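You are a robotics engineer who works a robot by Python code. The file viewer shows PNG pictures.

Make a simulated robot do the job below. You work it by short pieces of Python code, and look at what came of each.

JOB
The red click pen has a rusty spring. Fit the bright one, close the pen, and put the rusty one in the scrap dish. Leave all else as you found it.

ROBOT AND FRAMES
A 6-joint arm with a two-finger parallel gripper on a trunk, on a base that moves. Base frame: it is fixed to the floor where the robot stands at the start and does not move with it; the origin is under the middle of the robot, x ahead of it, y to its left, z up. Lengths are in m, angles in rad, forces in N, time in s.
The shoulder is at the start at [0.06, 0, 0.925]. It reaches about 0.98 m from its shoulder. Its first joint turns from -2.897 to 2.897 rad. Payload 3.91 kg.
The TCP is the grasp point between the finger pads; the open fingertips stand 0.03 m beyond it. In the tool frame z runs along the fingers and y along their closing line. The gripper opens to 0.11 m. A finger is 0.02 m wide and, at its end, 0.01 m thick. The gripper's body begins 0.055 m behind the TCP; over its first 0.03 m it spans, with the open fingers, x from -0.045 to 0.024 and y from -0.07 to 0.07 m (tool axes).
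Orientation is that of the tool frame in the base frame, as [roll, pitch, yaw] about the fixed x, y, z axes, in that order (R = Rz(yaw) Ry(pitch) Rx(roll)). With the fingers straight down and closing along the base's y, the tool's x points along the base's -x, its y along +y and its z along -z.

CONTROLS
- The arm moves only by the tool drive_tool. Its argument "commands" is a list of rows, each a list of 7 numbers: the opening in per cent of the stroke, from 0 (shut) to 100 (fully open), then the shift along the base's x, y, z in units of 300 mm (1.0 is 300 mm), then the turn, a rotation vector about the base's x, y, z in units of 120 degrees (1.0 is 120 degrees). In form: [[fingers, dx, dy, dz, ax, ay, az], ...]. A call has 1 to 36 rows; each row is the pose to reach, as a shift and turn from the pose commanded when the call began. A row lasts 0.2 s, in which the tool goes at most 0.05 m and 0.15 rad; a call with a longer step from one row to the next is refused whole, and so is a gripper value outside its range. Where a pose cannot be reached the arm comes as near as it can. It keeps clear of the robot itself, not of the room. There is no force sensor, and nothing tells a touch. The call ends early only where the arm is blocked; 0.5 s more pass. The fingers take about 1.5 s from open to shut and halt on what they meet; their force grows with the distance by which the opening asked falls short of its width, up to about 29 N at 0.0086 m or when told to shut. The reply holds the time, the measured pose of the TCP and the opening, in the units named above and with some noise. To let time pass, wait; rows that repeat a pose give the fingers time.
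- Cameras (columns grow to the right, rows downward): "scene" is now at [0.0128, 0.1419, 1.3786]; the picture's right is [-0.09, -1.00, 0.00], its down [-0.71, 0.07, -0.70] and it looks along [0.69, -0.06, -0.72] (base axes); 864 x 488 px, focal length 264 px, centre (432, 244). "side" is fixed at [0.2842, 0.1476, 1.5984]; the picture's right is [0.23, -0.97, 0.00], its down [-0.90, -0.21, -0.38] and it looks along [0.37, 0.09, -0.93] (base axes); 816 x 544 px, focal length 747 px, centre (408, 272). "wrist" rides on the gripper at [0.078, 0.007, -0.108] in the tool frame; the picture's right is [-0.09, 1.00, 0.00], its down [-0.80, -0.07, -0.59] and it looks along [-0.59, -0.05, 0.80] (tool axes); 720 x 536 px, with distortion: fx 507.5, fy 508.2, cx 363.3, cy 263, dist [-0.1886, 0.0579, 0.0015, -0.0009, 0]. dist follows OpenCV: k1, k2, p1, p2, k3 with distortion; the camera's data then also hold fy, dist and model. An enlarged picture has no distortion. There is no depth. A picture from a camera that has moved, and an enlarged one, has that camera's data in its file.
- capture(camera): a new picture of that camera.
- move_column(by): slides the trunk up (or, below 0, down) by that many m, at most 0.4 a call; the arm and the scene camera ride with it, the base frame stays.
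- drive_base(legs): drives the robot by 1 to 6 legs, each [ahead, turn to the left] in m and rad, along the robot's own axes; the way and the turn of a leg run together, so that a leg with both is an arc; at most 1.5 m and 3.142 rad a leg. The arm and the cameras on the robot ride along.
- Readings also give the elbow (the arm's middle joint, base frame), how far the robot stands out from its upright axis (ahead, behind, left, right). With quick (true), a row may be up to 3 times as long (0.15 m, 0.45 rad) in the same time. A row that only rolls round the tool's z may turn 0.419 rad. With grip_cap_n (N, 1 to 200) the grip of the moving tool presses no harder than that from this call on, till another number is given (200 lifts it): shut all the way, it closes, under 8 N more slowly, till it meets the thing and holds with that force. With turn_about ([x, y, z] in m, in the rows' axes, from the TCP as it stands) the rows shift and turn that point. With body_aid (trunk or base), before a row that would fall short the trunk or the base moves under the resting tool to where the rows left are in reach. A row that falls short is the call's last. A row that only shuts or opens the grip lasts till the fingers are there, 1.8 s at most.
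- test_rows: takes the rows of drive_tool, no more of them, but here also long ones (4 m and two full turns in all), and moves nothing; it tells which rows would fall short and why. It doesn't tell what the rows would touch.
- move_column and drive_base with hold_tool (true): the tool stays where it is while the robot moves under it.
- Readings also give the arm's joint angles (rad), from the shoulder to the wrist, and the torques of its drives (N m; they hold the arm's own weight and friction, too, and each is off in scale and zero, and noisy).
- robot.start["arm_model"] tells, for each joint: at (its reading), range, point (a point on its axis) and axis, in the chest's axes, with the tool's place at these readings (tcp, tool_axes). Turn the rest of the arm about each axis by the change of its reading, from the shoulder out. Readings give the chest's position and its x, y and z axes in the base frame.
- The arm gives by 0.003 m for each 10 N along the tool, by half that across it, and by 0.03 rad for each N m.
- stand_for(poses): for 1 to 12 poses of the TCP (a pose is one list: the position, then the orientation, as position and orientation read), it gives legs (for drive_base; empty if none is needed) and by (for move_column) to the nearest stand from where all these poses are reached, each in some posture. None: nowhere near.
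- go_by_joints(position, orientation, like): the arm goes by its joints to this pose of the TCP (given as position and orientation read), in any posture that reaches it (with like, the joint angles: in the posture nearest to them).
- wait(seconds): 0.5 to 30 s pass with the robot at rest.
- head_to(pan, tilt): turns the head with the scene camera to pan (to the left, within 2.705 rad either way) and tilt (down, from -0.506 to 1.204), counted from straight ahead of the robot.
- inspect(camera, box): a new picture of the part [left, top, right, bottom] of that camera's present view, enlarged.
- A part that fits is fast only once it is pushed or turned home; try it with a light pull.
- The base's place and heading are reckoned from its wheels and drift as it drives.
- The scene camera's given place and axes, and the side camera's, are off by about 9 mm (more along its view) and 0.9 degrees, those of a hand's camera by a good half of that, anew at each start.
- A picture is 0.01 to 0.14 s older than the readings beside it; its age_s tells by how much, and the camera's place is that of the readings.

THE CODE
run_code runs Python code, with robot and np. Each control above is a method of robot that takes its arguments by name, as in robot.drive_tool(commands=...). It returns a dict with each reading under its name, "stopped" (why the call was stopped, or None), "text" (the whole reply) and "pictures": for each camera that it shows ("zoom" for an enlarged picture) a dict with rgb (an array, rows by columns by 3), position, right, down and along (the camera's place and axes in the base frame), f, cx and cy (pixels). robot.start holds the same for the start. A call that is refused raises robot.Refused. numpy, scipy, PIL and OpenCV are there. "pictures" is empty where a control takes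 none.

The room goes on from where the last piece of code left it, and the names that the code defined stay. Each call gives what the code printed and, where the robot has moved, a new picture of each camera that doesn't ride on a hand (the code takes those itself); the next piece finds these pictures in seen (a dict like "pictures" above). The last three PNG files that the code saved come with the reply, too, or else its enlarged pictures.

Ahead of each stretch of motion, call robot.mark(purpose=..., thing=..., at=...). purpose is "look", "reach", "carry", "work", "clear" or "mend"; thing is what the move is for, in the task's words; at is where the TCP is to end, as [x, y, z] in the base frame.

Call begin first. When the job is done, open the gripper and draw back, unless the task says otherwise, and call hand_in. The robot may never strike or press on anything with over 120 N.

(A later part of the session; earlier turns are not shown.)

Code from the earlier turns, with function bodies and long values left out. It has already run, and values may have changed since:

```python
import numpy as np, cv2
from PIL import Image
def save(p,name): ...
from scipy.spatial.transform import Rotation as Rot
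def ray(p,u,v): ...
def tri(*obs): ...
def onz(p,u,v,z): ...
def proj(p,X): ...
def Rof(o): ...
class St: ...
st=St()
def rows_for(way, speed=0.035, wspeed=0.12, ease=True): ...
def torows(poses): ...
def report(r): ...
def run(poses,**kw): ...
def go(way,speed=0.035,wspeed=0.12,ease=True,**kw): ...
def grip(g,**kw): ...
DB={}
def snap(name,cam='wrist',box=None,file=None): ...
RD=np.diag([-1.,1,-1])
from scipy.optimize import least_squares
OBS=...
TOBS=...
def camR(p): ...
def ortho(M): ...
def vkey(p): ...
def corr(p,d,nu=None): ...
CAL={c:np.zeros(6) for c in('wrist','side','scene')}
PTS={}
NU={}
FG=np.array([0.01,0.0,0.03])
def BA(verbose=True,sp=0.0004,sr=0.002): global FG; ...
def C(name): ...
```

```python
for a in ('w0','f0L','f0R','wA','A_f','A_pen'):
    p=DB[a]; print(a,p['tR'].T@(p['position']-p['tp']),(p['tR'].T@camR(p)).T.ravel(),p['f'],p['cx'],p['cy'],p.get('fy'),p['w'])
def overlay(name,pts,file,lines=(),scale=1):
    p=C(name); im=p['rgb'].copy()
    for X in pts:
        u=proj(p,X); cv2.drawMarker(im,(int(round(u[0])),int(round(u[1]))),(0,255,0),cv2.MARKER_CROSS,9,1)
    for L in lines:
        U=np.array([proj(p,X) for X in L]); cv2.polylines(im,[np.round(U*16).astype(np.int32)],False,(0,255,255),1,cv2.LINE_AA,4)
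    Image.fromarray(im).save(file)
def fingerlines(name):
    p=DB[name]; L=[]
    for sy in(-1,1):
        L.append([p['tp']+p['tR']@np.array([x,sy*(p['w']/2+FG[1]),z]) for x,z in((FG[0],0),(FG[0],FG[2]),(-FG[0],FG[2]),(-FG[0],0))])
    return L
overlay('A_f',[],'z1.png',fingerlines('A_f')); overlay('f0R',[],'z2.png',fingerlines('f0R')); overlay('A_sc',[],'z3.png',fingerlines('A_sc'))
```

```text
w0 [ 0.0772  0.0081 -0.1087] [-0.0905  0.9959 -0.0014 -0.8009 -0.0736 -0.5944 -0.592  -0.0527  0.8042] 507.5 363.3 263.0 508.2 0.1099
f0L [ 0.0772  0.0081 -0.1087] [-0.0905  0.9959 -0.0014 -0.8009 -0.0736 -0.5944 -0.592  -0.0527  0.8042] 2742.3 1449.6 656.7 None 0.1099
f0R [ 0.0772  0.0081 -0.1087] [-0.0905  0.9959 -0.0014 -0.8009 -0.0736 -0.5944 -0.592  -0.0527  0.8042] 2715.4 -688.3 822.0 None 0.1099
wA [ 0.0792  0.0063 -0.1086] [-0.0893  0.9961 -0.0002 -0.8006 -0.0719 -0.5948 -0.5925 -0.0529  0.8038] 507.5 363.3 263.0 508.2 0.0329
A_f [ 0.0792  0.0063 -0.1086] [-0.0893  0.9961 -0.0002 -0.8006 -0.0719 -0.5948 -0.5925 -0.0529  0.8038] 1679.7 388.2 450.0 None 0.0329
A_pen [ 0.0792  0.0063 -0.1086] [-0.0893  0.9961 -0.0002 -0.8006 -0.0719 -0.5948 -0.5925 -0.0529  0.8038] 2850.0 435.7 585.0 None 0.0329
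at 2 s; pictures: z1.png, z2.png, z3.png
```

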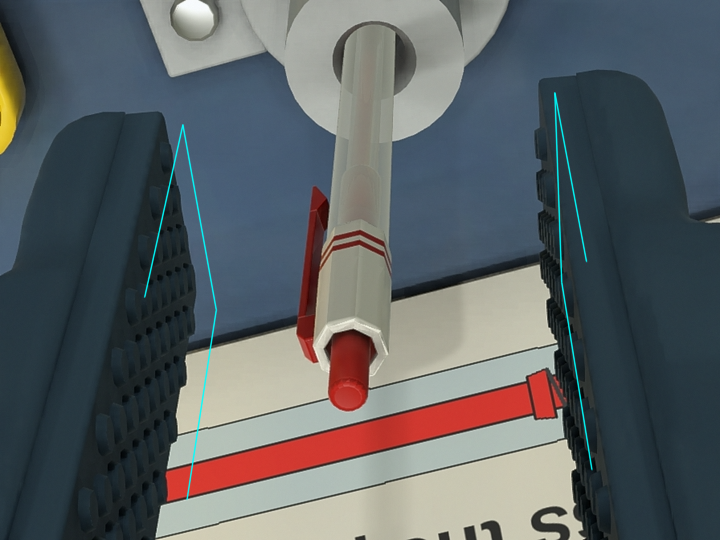

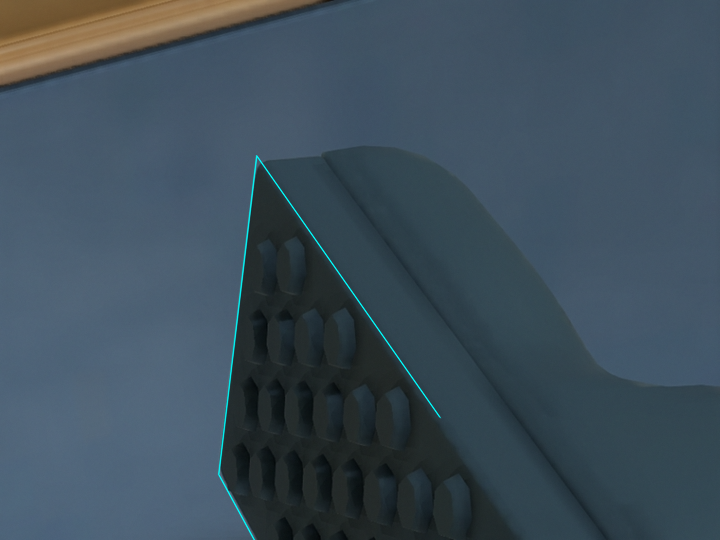

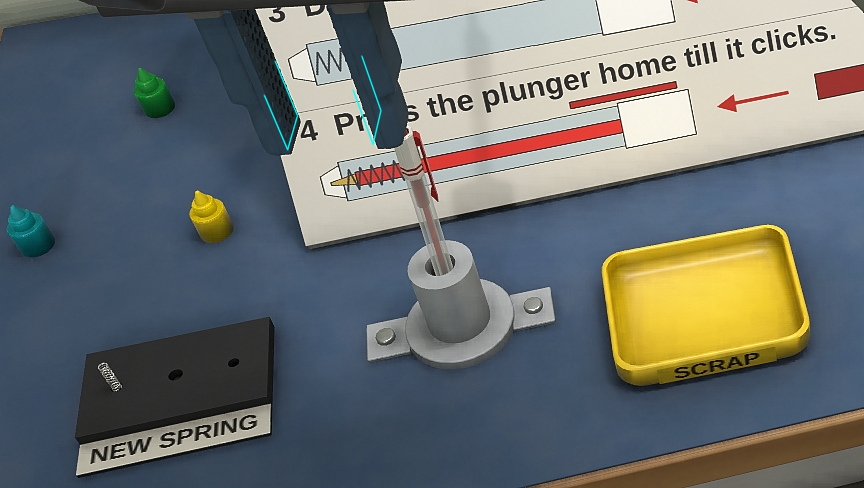

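```python
R_ct=ortho((DB['w0']['tR'].T@camR(DB['w0'])+DB['wA']['tR'].T@camR(DB['wA']))/2); t_ct=np.array([0.0781,0.0071,-0.1085])
def toolfromcam(p):
    R=ortho(camR(p))@R_ct.T; return np.array(p['position'])-R@t_ct,R
LOG=[]
def now():
    p=robot.capture(camera='wrist')['pictures']['wrist']; return toolfromcam(p)
for k,p in DB.items():
    p['rp'],p['rR']=p['tp'],p['tR']
    ref=DB['w0'] if p['rp'][0]<0.4 else DB['wA']
    p['tp'],p['tR']=toolfromcam(ref)
def snap(name,cam='wrist',box=None,file=None):
    if box is None: p=robot.capture(camera=cam)['pictures'][cam]
    else: p=robot.inspect(camera=cam,box=[int(round(b)) for b in box])['pictures']['zoom']
    p=dict(p); p['cam']=cam; p['rp']=np.array(st.last['position']); p['rR']=Rof(st.last['orientation']); p['w']=st.last['width']; p['cp']=st.p.copy(); p['cR']=st.R.copy(); p['q']=np.array(st.last['joint angles']); p['chest']=np.array(st.last['chest position'])
    p['tp'],p['tR']=toolfromcam(p) if cam=='wrist' else now()
    DB[name]=p
    if file: save(p,file)
    return p
print(DB['w0']['tp'],DB['wA']['tp'])
NU.clear(); BA(sp=0.0002,sr=0.0007)
```

```text
[0.3273 0.3441 0.936 ] [0.4394 0.3373 1.0004]
  fres f0L [0.1 2.4]
  fres f0L [ 0.5 -0.7]
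  fres f0R [-0.2 -2.3]
  fres f0R [0.5 1.2]
  fres A_f [0.2 0. ]
  fres A_f [-1.2 -0.7]
cost 11.773737571051289 n 147 78
wrist [ 0.0019  0.0047  0.0007 -0.0014  0.0031  0.0037] sd [0.0008 0.0008 0.0011 0.004  0.0043 0.0018]
side [-0.002   0.005   0.0073 -0.007   0.0019  0.0033] sd [0.0033 0.0035 0.0028 0.0049 0.0044 0.0023]
scene [-0.0059  0.0033 -0.0022  0.0005 -0.0167 -0.0003] sd [0.0037 0.0037 0.0036 0.0052 0.0056 0.004 ]
FG [0.0098 0.0005 0.03  ]
LB [0.4791 0.3719 0.7858] sd [0.001  0.0008 0.0017]
RB [0.4929 0.2974 0.7862] sd [0.001  0.0008 0.0018]
H3 [0.4651 0.4441 0.791 ] sd [0.0011 0.0008 0.0018]
H2 [0.46   0.4717 0.7907] sd [0.0012 0.0012 0.0025]
ST [0.455  0.4992 0.8085] sd [0.0012 0.0012 0.0026]
PT [0.4869 0.3309 0.9345] sd [0.0012 0.0004 0.0018]
HT [0.4856 0.3345 0.8318] sd [0.001  0.0006 0.0018]
LC [0.4256 0.4198 0.7836] sd [0.001  0.0008 0.0017]
B1 [0.4428 0.4227 0.7913] sd [0.001  0.0008 0.0018]
B2 [0.4938 0.4327 0.7898] sd [0.0012 0.001  0.0024]
B3 [0.4768 0.52   0.7916] sd [0.0013 0.0015 0.0028]
P1 [0.4654 0.3793 0.7837] sd [0.001  0.0008 0.0017]
P2 [0.4883 0.3835 0.7843] sd [0.001  0.0008 0.0017]
P3 [0.4836 0.2857 0.7827] sd [0.001  0.0008 0.0017]
P4 [0.5061 0.2899 0.784 ] sd [0.0011 0.0009 0.0019]
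nu (np.float64(0.32728), np.float64(0.34408), np.float64(0.93598)) [-0.     -0.0001 -0.     -0.0002  0.     -0.0001]
nu (np.float64(0.43941), np.float64(0.33729), np.float64(1.0004)) [ 0.      0.0001  0.      0.0003 -0.      0.    ]
at 2 s; pictures: none, as the robot has not moved
```

```python
robot.mark(purpose='reach',thing='plunger of the red pen',at=[0.487,0.331,0.956])
r=go([((0.478,0.332,0.99),RD,20),((0.487,0.331,0.975),RD,18)],speed=0.025)
p=snap('wB',file='z1.png'); print(p['tp'],Rot.from_matrix(p['tR']@RD.T).as_rotvec())
def around(name,X,half,cam='wrist',file=None,ar=0.75):
    p=dict(robot.capture(camera=cam)['pictures'][cam]); u=proj(corr(p,CAL[cam]),X); H,W=p['rgb'].shape[:2]
    hx,hy=half,half*H/W
    cx=np.clip(u[0],hx,W-hx); cy=np.clip(u[1],hy,H-hy)
    return snap(name,cam,[cx-hx,cy-hy,cx+hx,cy+hy],file)
around('B_pen',PTS['PT']-[0,0,0.008],70,file='z2.png')
around('B_hold',PTS['HT']-[0,0,0.03],95,file='z3.png')
```

```text
t 3.1 pos [0.4864, 0.3303, 0.9742] err mm [-0.6 -0.7 -0.8] rot err [ 0.0016 -0.002   0.0026] w 0.0201 stopped None
   q [-0.658, 0.377, 0.0, 1.576, 0.0, 1.185, 0.658] tau [0.98, -17.85, 0.25, -8.07, 0.0, -0.06, 0.05] chest [0.0018, -0.001, 0.9262]
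[0.4881 0.3313 0.9759] [ 0.0025 -0.004   0.0035]
at 3 s; pictures: scene, side, z1.png, z2.png, z3.png
```

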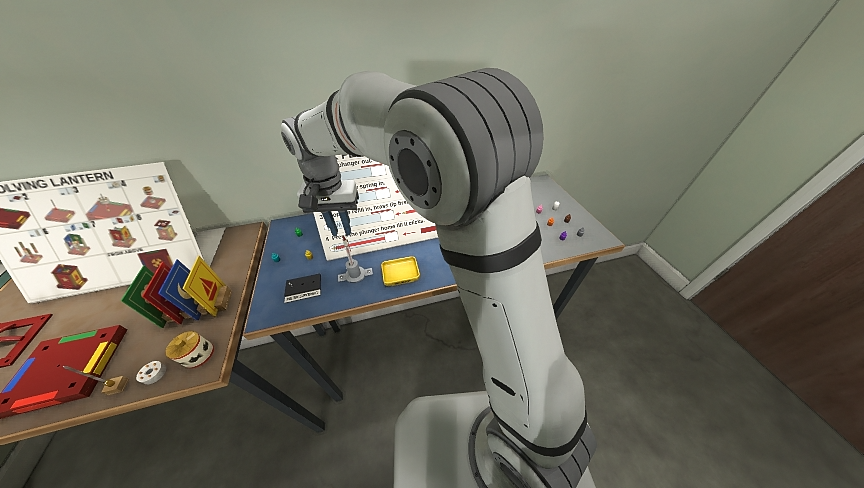

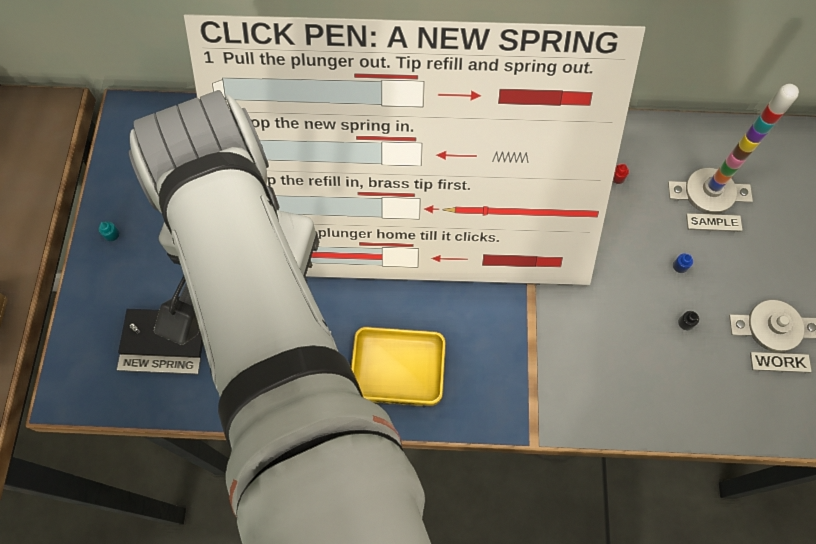

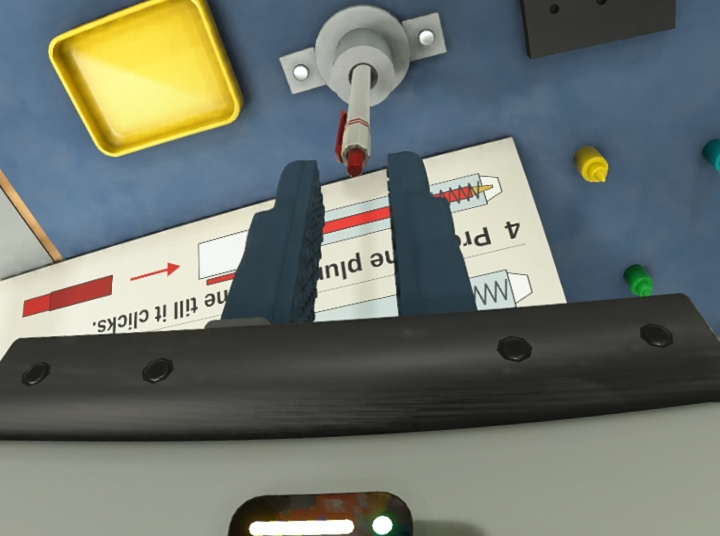

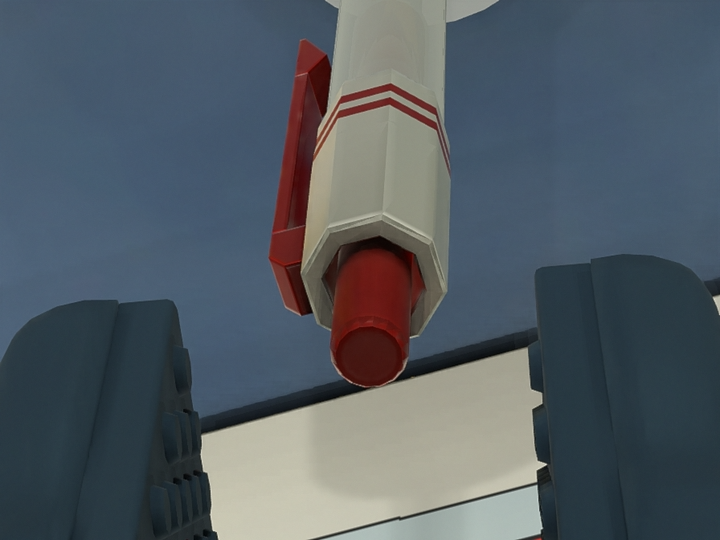

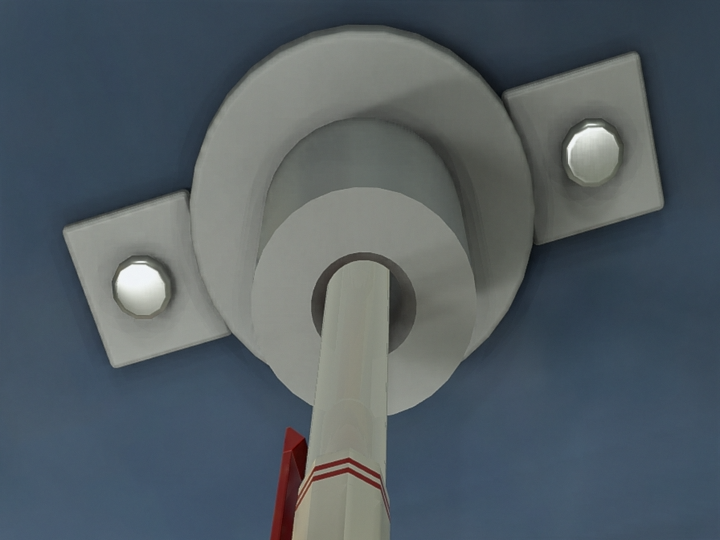

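```python
OBS['PT'].append(('B_pen',367,356))
OBS['LB'].append(('B_hold',593,154)); OBS['RB'].append(('B_hold',142,288)); OBS['HT'].append(('B_hold',364,302))
OBS['P1'].append(('B_hold',638,52)); OBS['P2'].append(('B_hold',664,207)); OBS['P3'].append(('B_hold',63,229)); OBS['P4'].append(('B_hold',112,367))
OBS['MV']=[('B_pen',380,236),('A_pen',377,379)]
OBS['CT']=[('B_pen',303,39),('A_pen',311,136),('z5',433,267),('z6',440,180)]
OBS['RV']=[('B_pen',389,101),('A_pen',386,233)]
TOBS+= [('B_pen',175,299,(1,-1)),('B_pen',535,267,(1,1))]
BA(sp=0.0006,sr=0.001)
around('B_sc',PTS['PT']-[0,0,0.02],45,cam='scene',file='z1.png')
overlay('B_sc',[PTS['PT']],'z1.png',fingerlines('B_sc'))
```

```text
fres f0L [0.2 1.4]
  fres f0L [ 0.7 -2. ]
  fres f0R [ 0.3 -1.1]
  fres f0R [0.6 2.3]
  fres A_f [-1.1 -0. ]
  fres A_f [ 0.1 -0.5]
  fres B_pen [ 0.5 -0.6]
  fres B_pen [-1.5  0.6]
cost 14.630669348574283 n 189 93
wrist [ 0.002   0.0043  0.0002 -0.0042  0.0024  0.0025] sd [0.0006 0.0007 0.0008 0.0039 0.0037 0.0019]
side [-0.0006  0.0041  0.0045 -0.0062  0.0014  0.0026] sd [0.003  0.0031 0.0033 0.0044 0.004  0.0023]
scene [-0.0034  0.0035 -0.0037  0.0021 -0.0187 -0.0006] sd [0.0035 0.0037 0.0039 0.0051 0.0053 0.004 ]
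FG [0.0098 0.0007 0.03  ]
LB [0.4806 0.3721 0.7848] sd [0.0011 0.0007 0.002 ]
RB [0.4945 0.2972 0.7853] sd [0.0011 0.0008 0.002 ]
H3 [0.4665 0.4447 0.7898] sd [0.0011 0.0009 0.0021]
H2 [0.4614 0.4725 0.7896] sd [0.0012 0.0012 0.0027]
ST [0.4564 0.5001 0.8074] sd [0.0012 0.0014 0.0028]
PT [0.4885 0.3309 0.9339] sd [0.0011 0.0004 0.0017]
HT [0.4871 0.3346 0.8309] sd [0.001  0.0006 0.0019]
LC [0.4268 0.4203 0.7823] sd [0.001  0.0008 0.0021]
B1 [0.4442 0.4232 0.79  ] sd [0.0011 0.0008 0.0021]
B2 [0.4954 0.4333 0.7888] sd [0.0013 0.001  0.0026]
B3 [0.4782 0.521  0.7906] sd [0.0014 0.0016 0.003 ]
P1 [0.4669 0.3795 0.7826] sd [0.0011 0.0007 0.002 ]
P2 [0.4899 0.3838 0.7833] sd [0.0011 0.0008 0.002 ]
P3 [0.4851 0.2854 0.782 ] sd [0.0011 0.0008 0.002 ]
P4 [0.5077 0.2897 0.7832] sd [0.0012 0.0008 0.0021]
MV [0.4849 0.332  0.9234] sd [0.0011 0.0004 0.0019]
CT [0.4876 0.3251 0.8764] sd [0.001  0.0005 0.0017]
RV [0.4831 0.3328 0.9037] sd [0.0011 0.0005 0.0019]
nu (np.float64(0.32728), np.float64(0.34408), np.float64(0.93598)) [-0.0002 -0.0001  0.0001 -0.0001  0.      0.    ]
nu (np.float64(0.43941), np.float64(0.33729), np.float64(1.0004)) [ 0.0007  0.0003  0.0004  0.0008  0.     -0.0002]
nu (np.float64(0.48805), np.float64(0.33135), np.float64(0.97589)) [-0.0004 -0.0002 -0.0005 -0.0007 -0.0001  0.0001]
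at 3 s; pictures: z1.png
```

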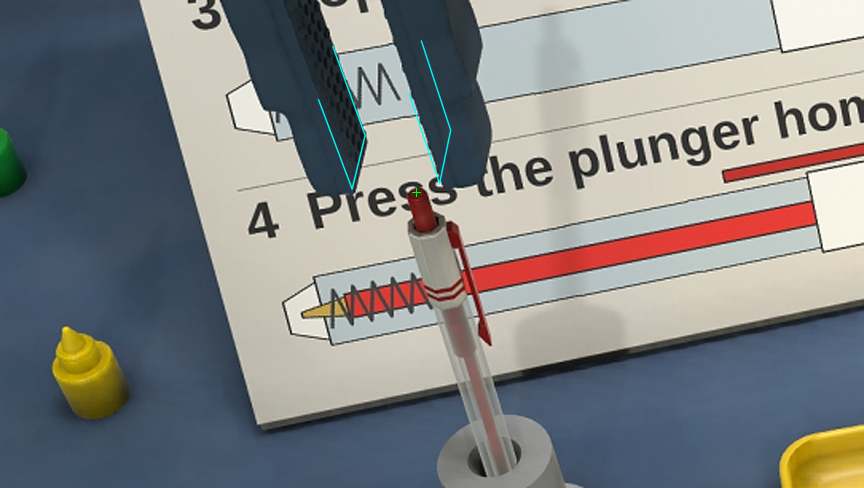

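```python
st.p=st.p+np.array([0.0005,0.0004,0.0004])
robot.mark(purpose='reach',thing='plunger of the red pen',at=[0.4885,0.331,0.9555])
r=go([((0.4885,0.331,0.9555),RD,13)],speed=0.015)
r=grip(0)
around('C_pen',PTS['PT']-[0,0,0.015],70,file='z1.png')
around('C_sc',PTS['PT']-[0,0,0.04],45,cam='scene')
robot.mark(purpose='work',thing='plunger of the red pen',at=[0.4885,0.331,0.9675])
r=go([((0.4885,0.331,0.9675),RD,0)],speed=0.006)
around('D_pen',PTS['PT']-[0,0,0.005],70,file='z2.png')
around('D_sc',PTS['PT']-[0,0,0.04],45,cam='scene',file='z3.png')
```

```text
t 4.6 pos [0.4881, 0.3296, 0.9544] err mm [-0.4 -1.4 -1.1] rot err [ 0.0016 -0.002   0.0026] w 0.0183 stopped None
   q [-0.658, 0.394, 0.0, 1.606, 0.0, 1.138, 0.656] tau [0.99, -17.69, 0.23, -8.07, 0.06, -0.02, 0.03] chest [0.0018, -0.001, 0.9261]
t 5.2 pos [0.4883, 0.3299, 0.954] err mm [-0.2 -1.1 -1.5] rot err [ 0.0026 -0.002   0.0026] w 0.0047 stopped None
   q [-0.658, 0.394, 0.0, 1.606, 0.0, 1.136, 0.656] tau [1.17, -18.41, 0.09, -7.99, 0.05, 0.03, 0.01] chest [0.0018, -0.001, 0.9261]
t 6.6 pos [0.4882, 0.3319, 0.9688] err mm [-0.3  0.9  1.3] rot err [ 0.0016 -0.002   0.0026] w 0.0047 stopped None
   q [-0.66, 0.384, 0.0, 1.583, 0.0, 1.169, 0.658] tau [1.35, -17.46, 0.22, -8.5, 0.11, 0.14, 0.02] chest [0.0018, -0.001, 0.9262]
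at 7 s; pictures: scene, side, z1.png, z2.png, z3.png
```

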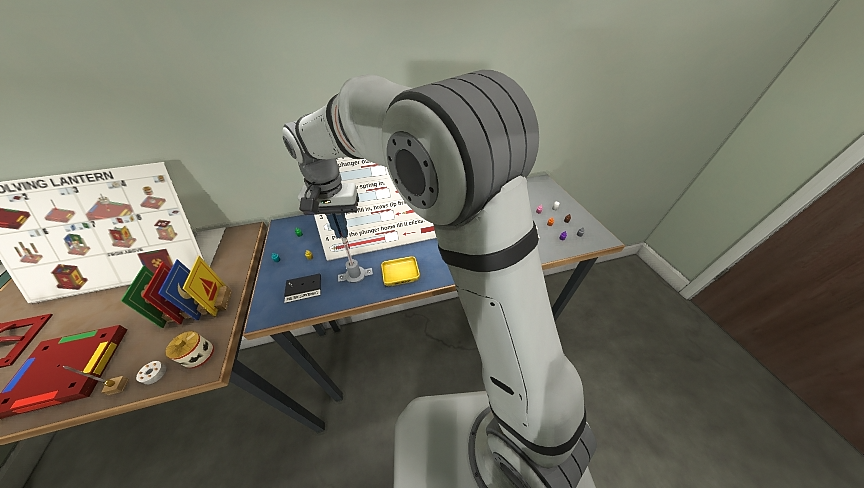

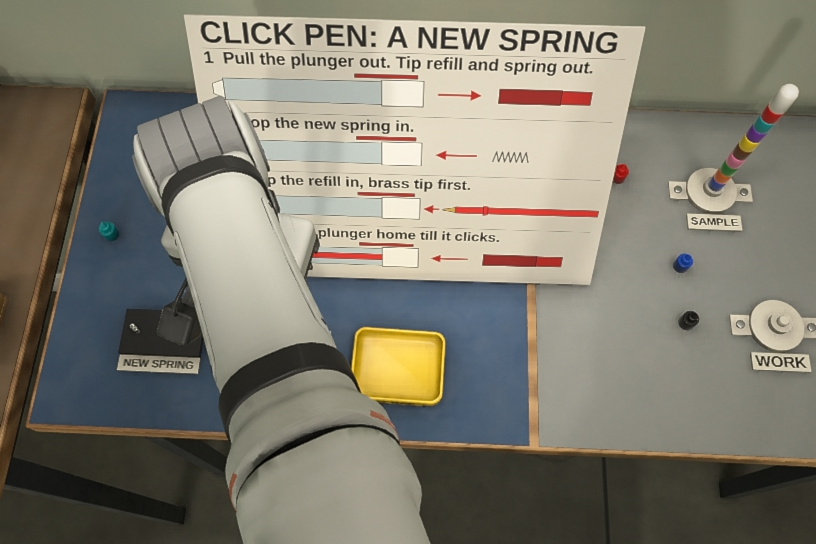

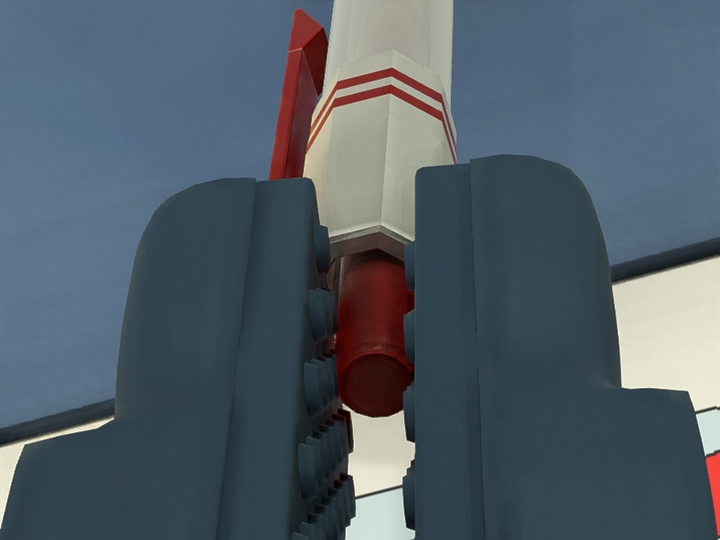

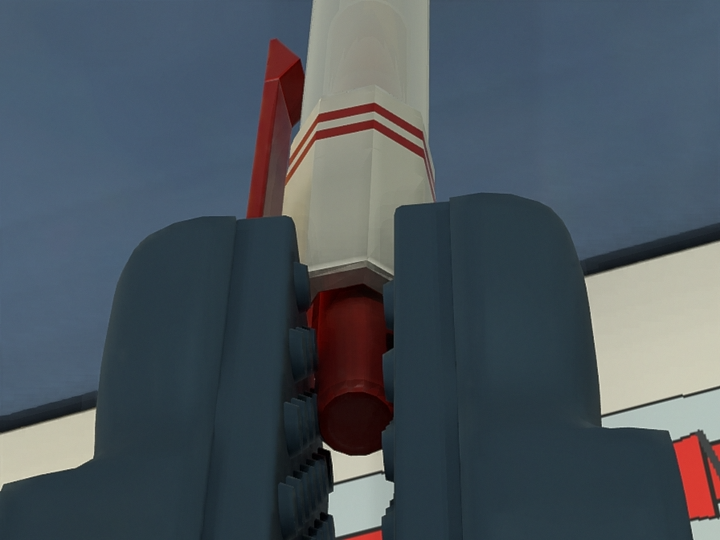

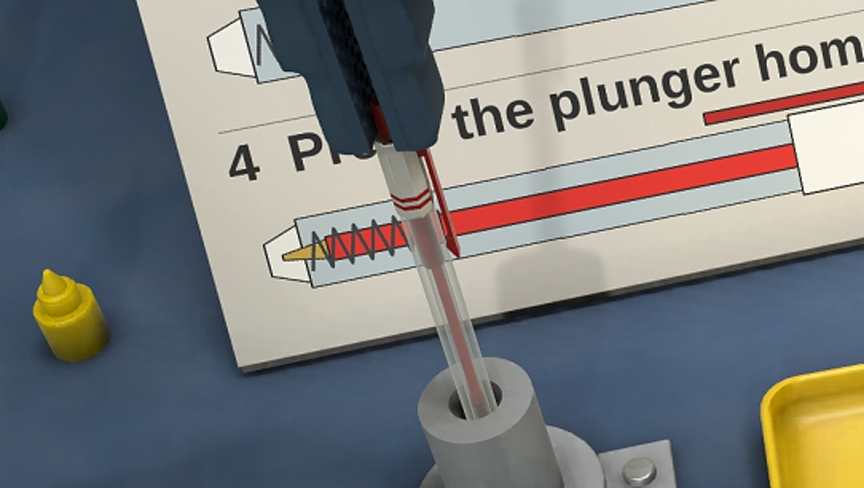

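```python
around('D_hold',PTS['HT']-[0,0,0.005],45,file='z1.png')
around('D_sc2',PTS['HT']-[0,0,0.02],30,cam='scene',file='z2.png')
im=cv2.resize(DB['A_hold']['rgb'][230:460,230:490],None,fx=3,fy=3,interpolation=cv2.INTER_CUBIC)
im=np.clip((im/255.)**0.7*255,0,255).astype(np.uint8); Image.fromarray(im).save('z3.png')
```

```text
at 8 s; pictures: z1.png, z2.png, z3.png
```

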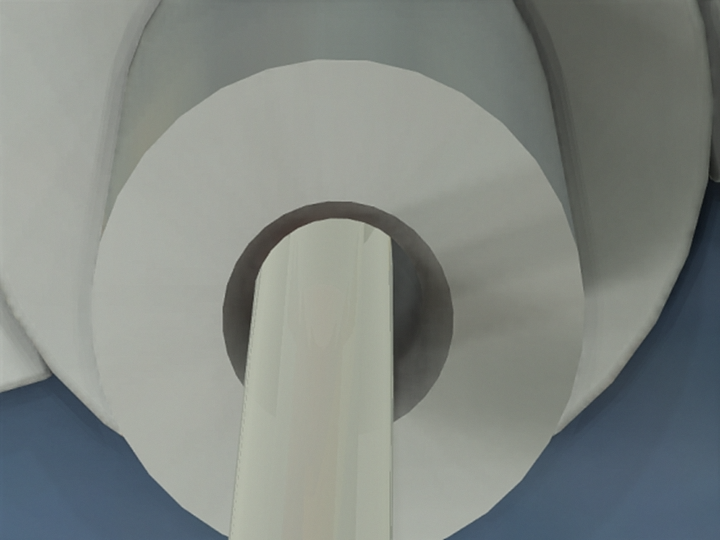

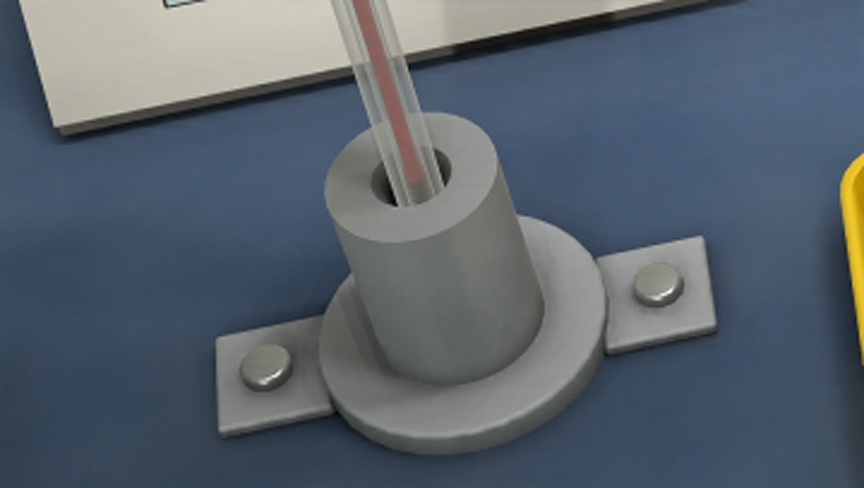

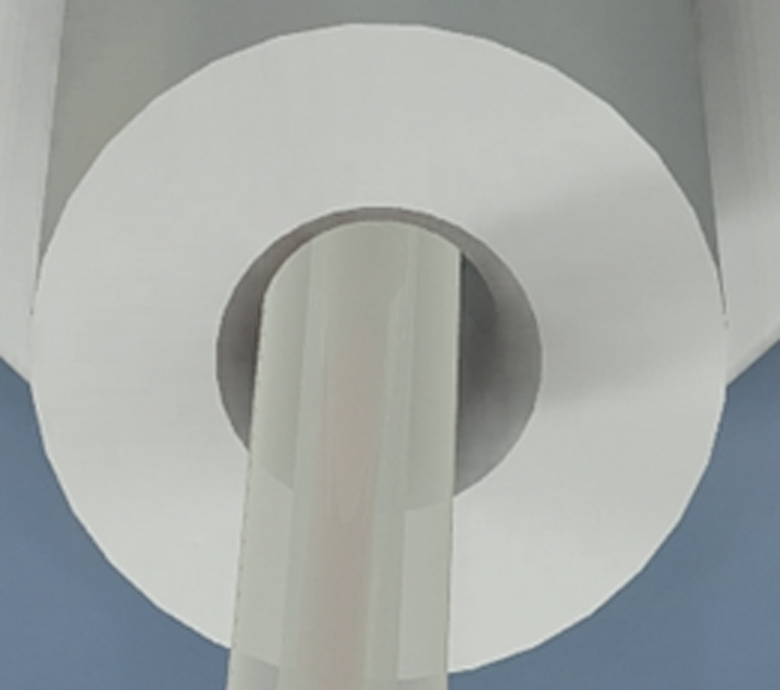

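```python
AM=robot.start['arm_model']
def fk(q,chest=None):
    P=np.array(AM['point'],float);A=np.array(AM['axis'],float);t=np.array(AM['tcp'],float);R=np.array(AM['tool_axes'],float).T
    for i in range(7):
        if np.linalg.norm(A[i])<0.5: continue
        Ri=Rot.from_rotvec(A[i]/np.linalg.norm(A[i])*(q[i]-AM['at'][i])).as_matrix()
        for j in range(i+1,7): P[j]=P[i]+Ri@(P[j]-P[i]);A[j]=Ri@A[j]
        t=P[i]+Ri@(t-P[i]);R=Ri@R
    c=np.array([0.0017,-0.001,0.9261]) if chest is None else np.array(chest)
    return t+c,R,P+c,A
def force(r,tau0,tip=0.026):
    t,R,P,A=fk(r['joint angles'],r['chest position']); X=t+R[:,2]*tip
    J=np.array([np.cross(A[i],X-P[i]) for i in range(7)])
    w=1/np.array([0.6,0.7,1e3,0.4,0.08,0.08,1e3]); d=np.array(r['joint torques'])-tau0
    return np.linalg.lstsq(J*w[:,None],d*w,rcond=None)[0]   # force the tool puts on the world
tau0=np.array([0.3,-17.9,0,-8.2,0.03,0.0,0.02])
Pv=np.array([0.4875,0.3346,0.811])
def cant(th,L):
    Rx=Rot.from_rotvec([np.radians(th),0,0]).as_matrix()
    return Pv+Rx@np.array([0.001,0,L]),Rx@RD
robot.mark(purpose='work',thing='red pen: cant the barrel in its holder to free the plunger',at=list(cant(4,0.1455)[0]))
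r=go([cant(2.5,0.147)+(0,),cant(3.8,0.1455)+(0,)],speed=0.006); print(force(r,tau0))
around('E_hold',PTS['HT']-[0,0,0.005],45,file='z1.png')
around('E_sc',PTS['PT']-[0,0,0.06],55,cam='scene',file='z2.png')
```

```text
t 8.9 pos [0.4884, 0.3247, 0.9542] err mm [-0.1 -0.3 -2. ] rot err [ 0.0013 -0.003   0.0016] w 0.0046 stopped None
   q [-0.63, 0.365, 0.0, 1.649, 0.059, 1.086, 0.6] tau [0.56, -17.91, 0.13, -8.4, 0.24, -0.03, 0.03] chest [0.0018, -0.0012, 0.9261]
[-0.3697  0.7789  0.2744]
at 10 s; pictures: scene, side, z1.png, z2.png
```

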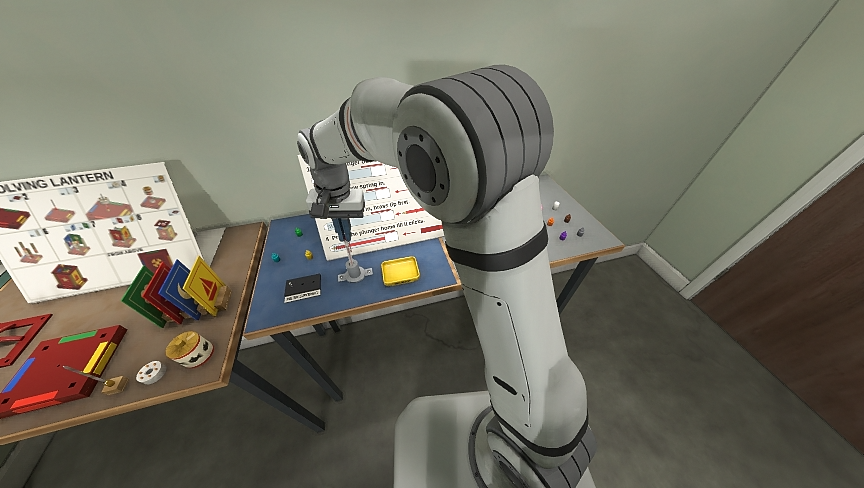

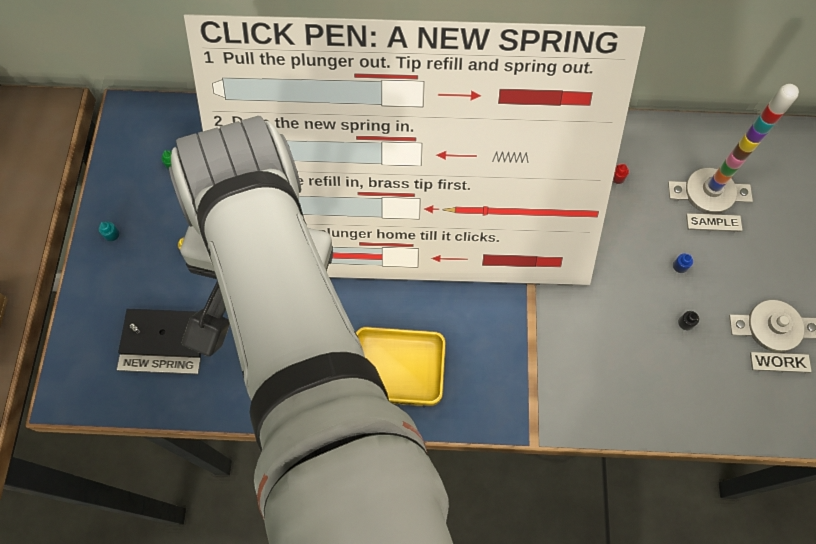

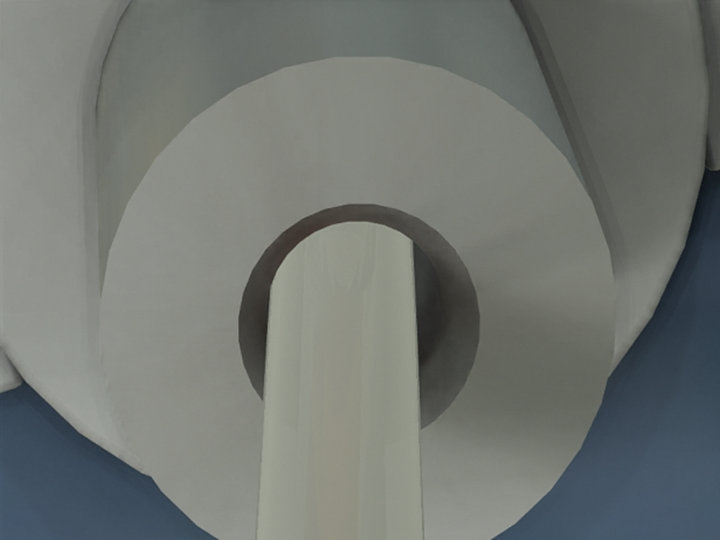

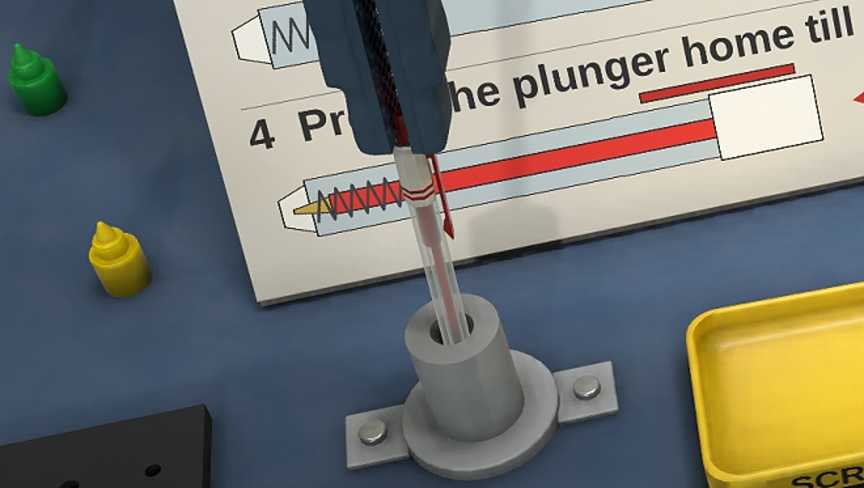

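```python
tau1=np.array(r['joint torques'])
for th in (5.0,6.0,7.0):
    r=go([cant(th,0.1455)+(0,)],speed=0.006); F=force(r,tau1); print(th,'F',F)
    if np.linalg.norm(F[:2])>2.2: break
around('F_hold',PTS['HT']-[0,0,0.005],45,file='z1.png')
around('F_sc',PTS['PT']-[0,0,0.06],55,cam='scene',file='z2.png')
snap('F_pen',box=[285,110,425,215],file='z3.png')
```

```text
t 10.5 pos [0.4876, 0.3227, 0.956] err mm [-0.9  0.8  0.1] rot err [0.0033 0.002  0.0006] w 0.0046 stopped None
   q [-0.616, 0.358, 0.0, 1.662, 0.086, 1.072, 0.576] tau [1.79, -17.62, -0.21, -7.9, -0.16, 0.16, 0.05] chest [0.0018, -0.0009, 0.9262]
5.0 F [ 0.4119 -2.1006 -0.5145]
t 11.3 pos [0.4904, 0.3192, 0.9556] err mm [ 1.9 -0.2 -0.1] rot err [ 0.0009  0.003  -0.0006] w 0.0047 stopped None
   q [-0.606, 0.351, 0.0, 1.672, 0.101, 1.061, 0.559] tau [1.76, -17.68, 0.27, -8.39, -0.5, 0.31, 0.08] chest [0.0019, -0.0007, 0.9261]
6.0 F [ 0.6852 -3.8032  0.6294]
at 12 s; pictures: scene, side, z1.png, z2.png, z3.png
```

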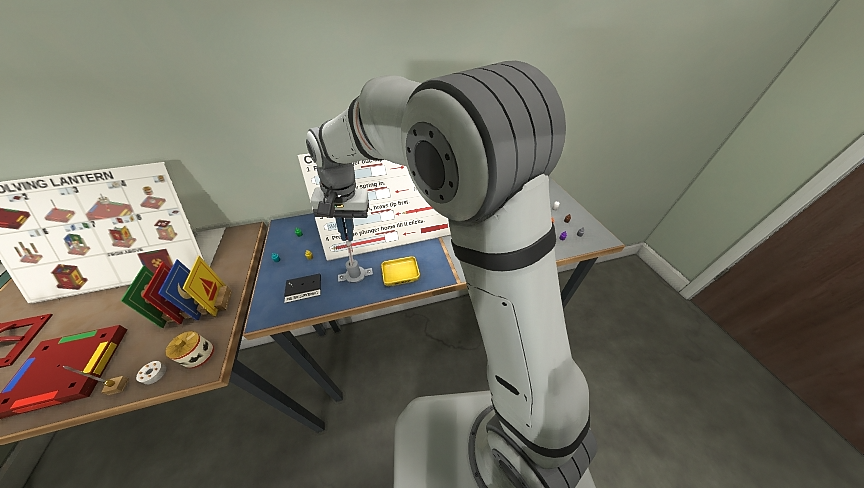

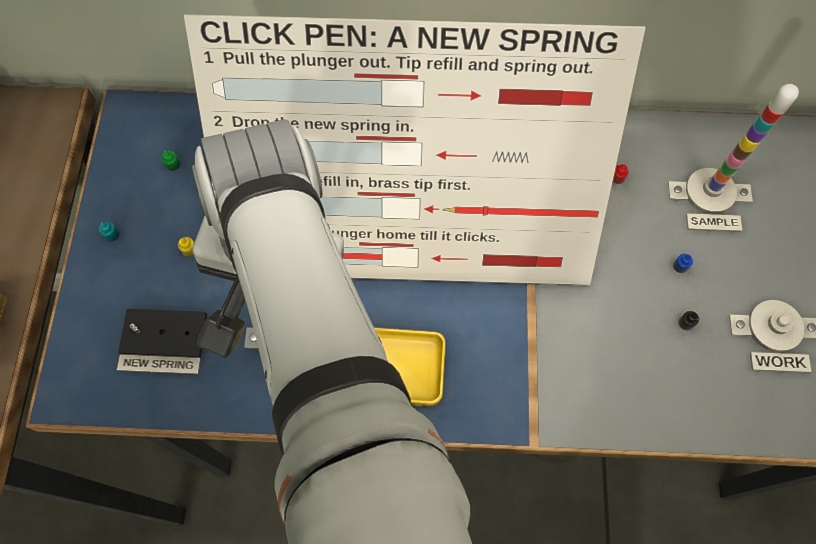

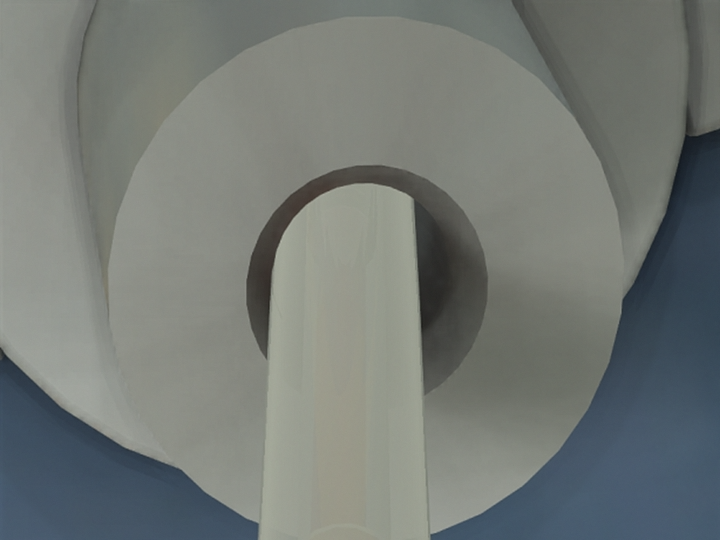

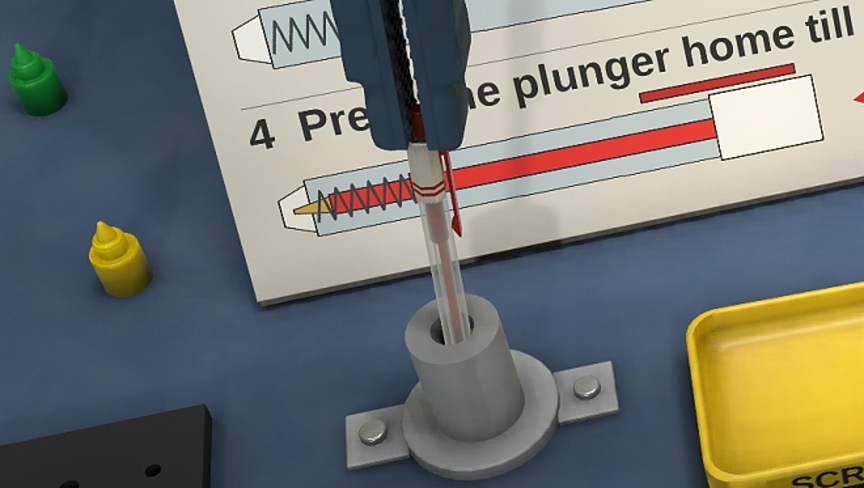

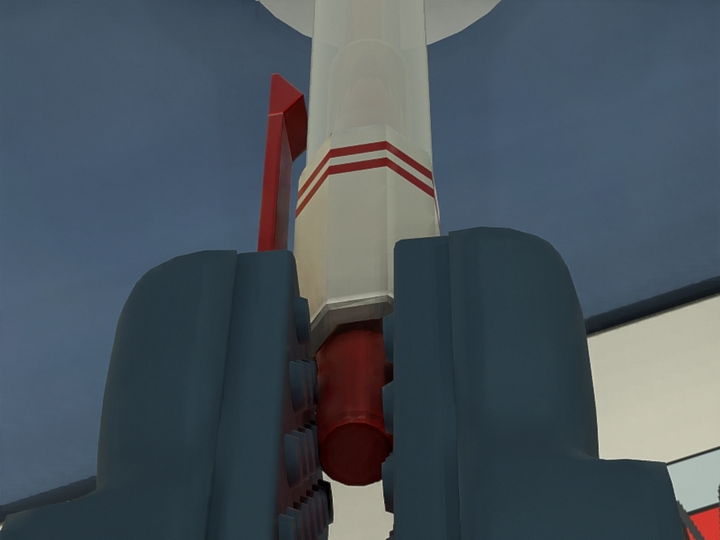

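```python
robot.mark(purpose='work',thing='plunger of the red pen: pull it out',at=list(cant(6,0.1525)[0]))
r=go([cant(6.0,0.1525)+(0,)],speed=0.003); print(force(r,tau1))
around('G_sc',PTS['PT']-[0,0,0.06],55,cam='scene',file='z2.png')
snap('G_pen',box=[285,110,425,215],file='z3.png')
```

```text
t 13.0 pos [0.4884, 0.3186, 0.9635] err mm [-0.1 -0.1  0.8] rot err [-0.0011  0.002  -0.0006] w 0.0046 stopped None
   q [-0.607, 0.344, 0.0, 1.663, 0.098, 1.077, 0.562] tau [0.35, -16.95, 0.42, -8.67, 0.09, 0.05, 0.08] chest [0.0018, -0.001, 0.9262]
[ 0.1297 -0.6174 -0.257 ]
at 14 s; pictures: scene, side, z2.png, z3.png
```

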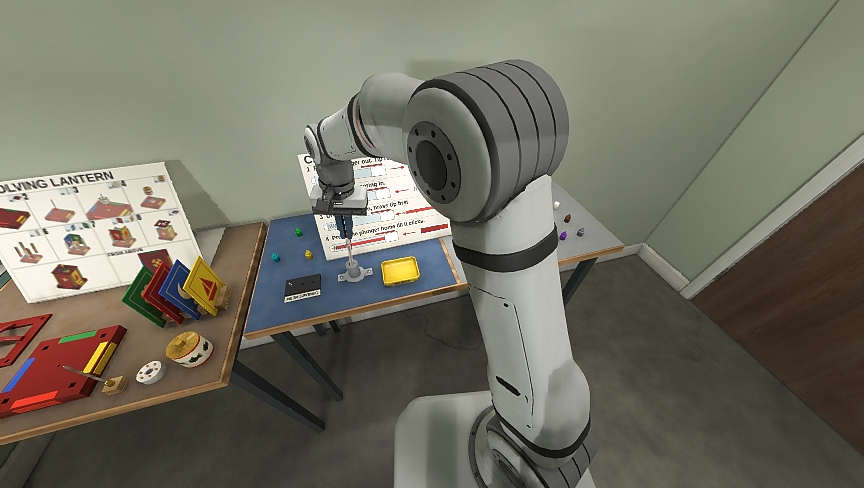

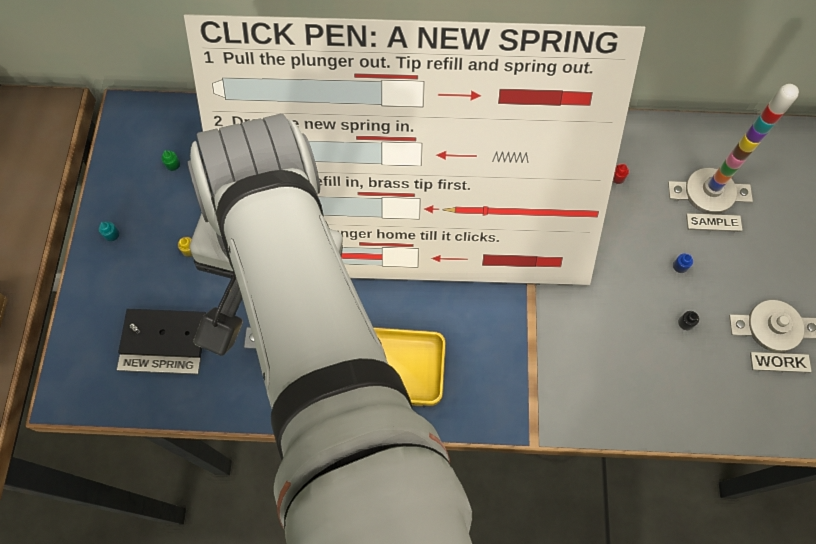

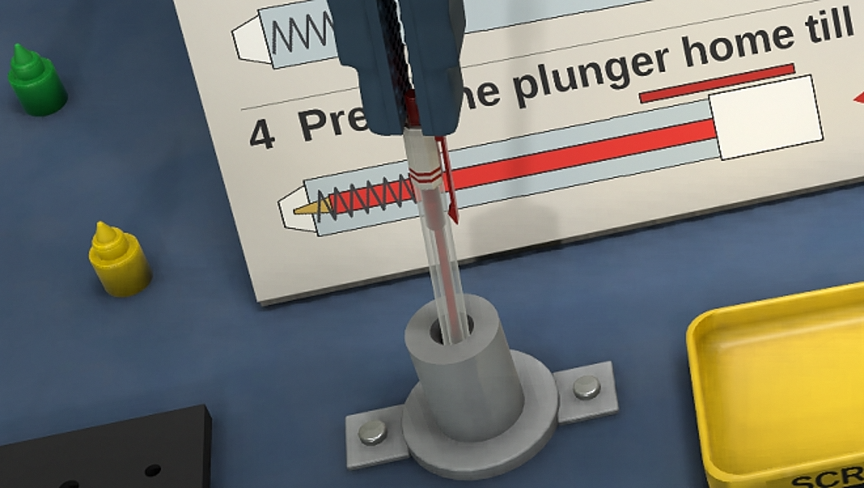

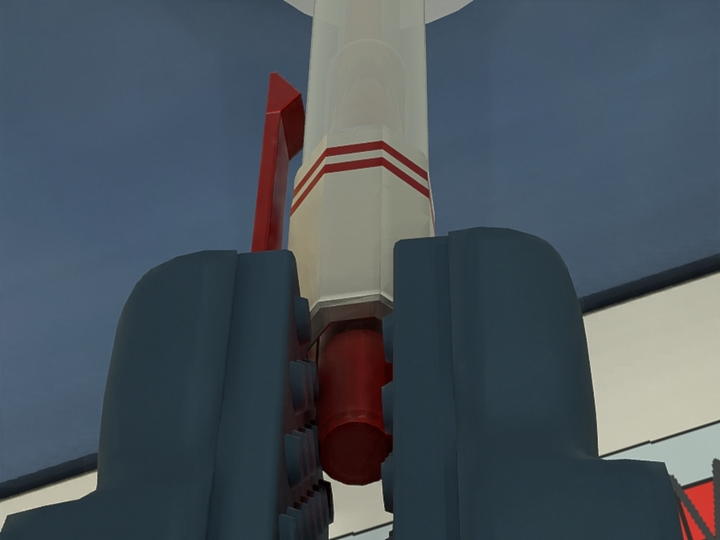

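```python
robot.mark(purpose='work',thing='red pen: cant the barrel in its holder to free the plunger',at=list(cant(7.5,0.1445)[0]))
r=go([cant(4.3,0.1465)+(0,),cant(4.6,0.1445)+(0,),cant(7.5,0.1445)+(0,)],speed=0.006); print(force(r,tau1))
around('H_sc',PTS['PT']-[0,0,0.06],55,cam='scene',file='z1.png')
snap('H_pen',box=[285,110,425,215],file='z2.png')
around('H_hold',PTS['HT']-[0,0,0.005],45,file='z3.png')
```

```text
t 15.0 pos [0.4888, 0.3187, 0.9548] err mm [0.3 3.  0.5] rot err [-0.0023 -0.004  -0.0006] w 0.0047 stopped None
   q [-0.6, 0.342, 0.0, 1.689, 0.12, 1.037, 0.543] tau [4.56, -16.9, 0.05, -5.82, -1.0, 1.04, 0.0] chest [0.0001, 0.001, 0.926]
[-0.633  -7.7282 -2.0127]
at 16 s; pictures: scene, side, z1.png, z2.png, z3.png
```

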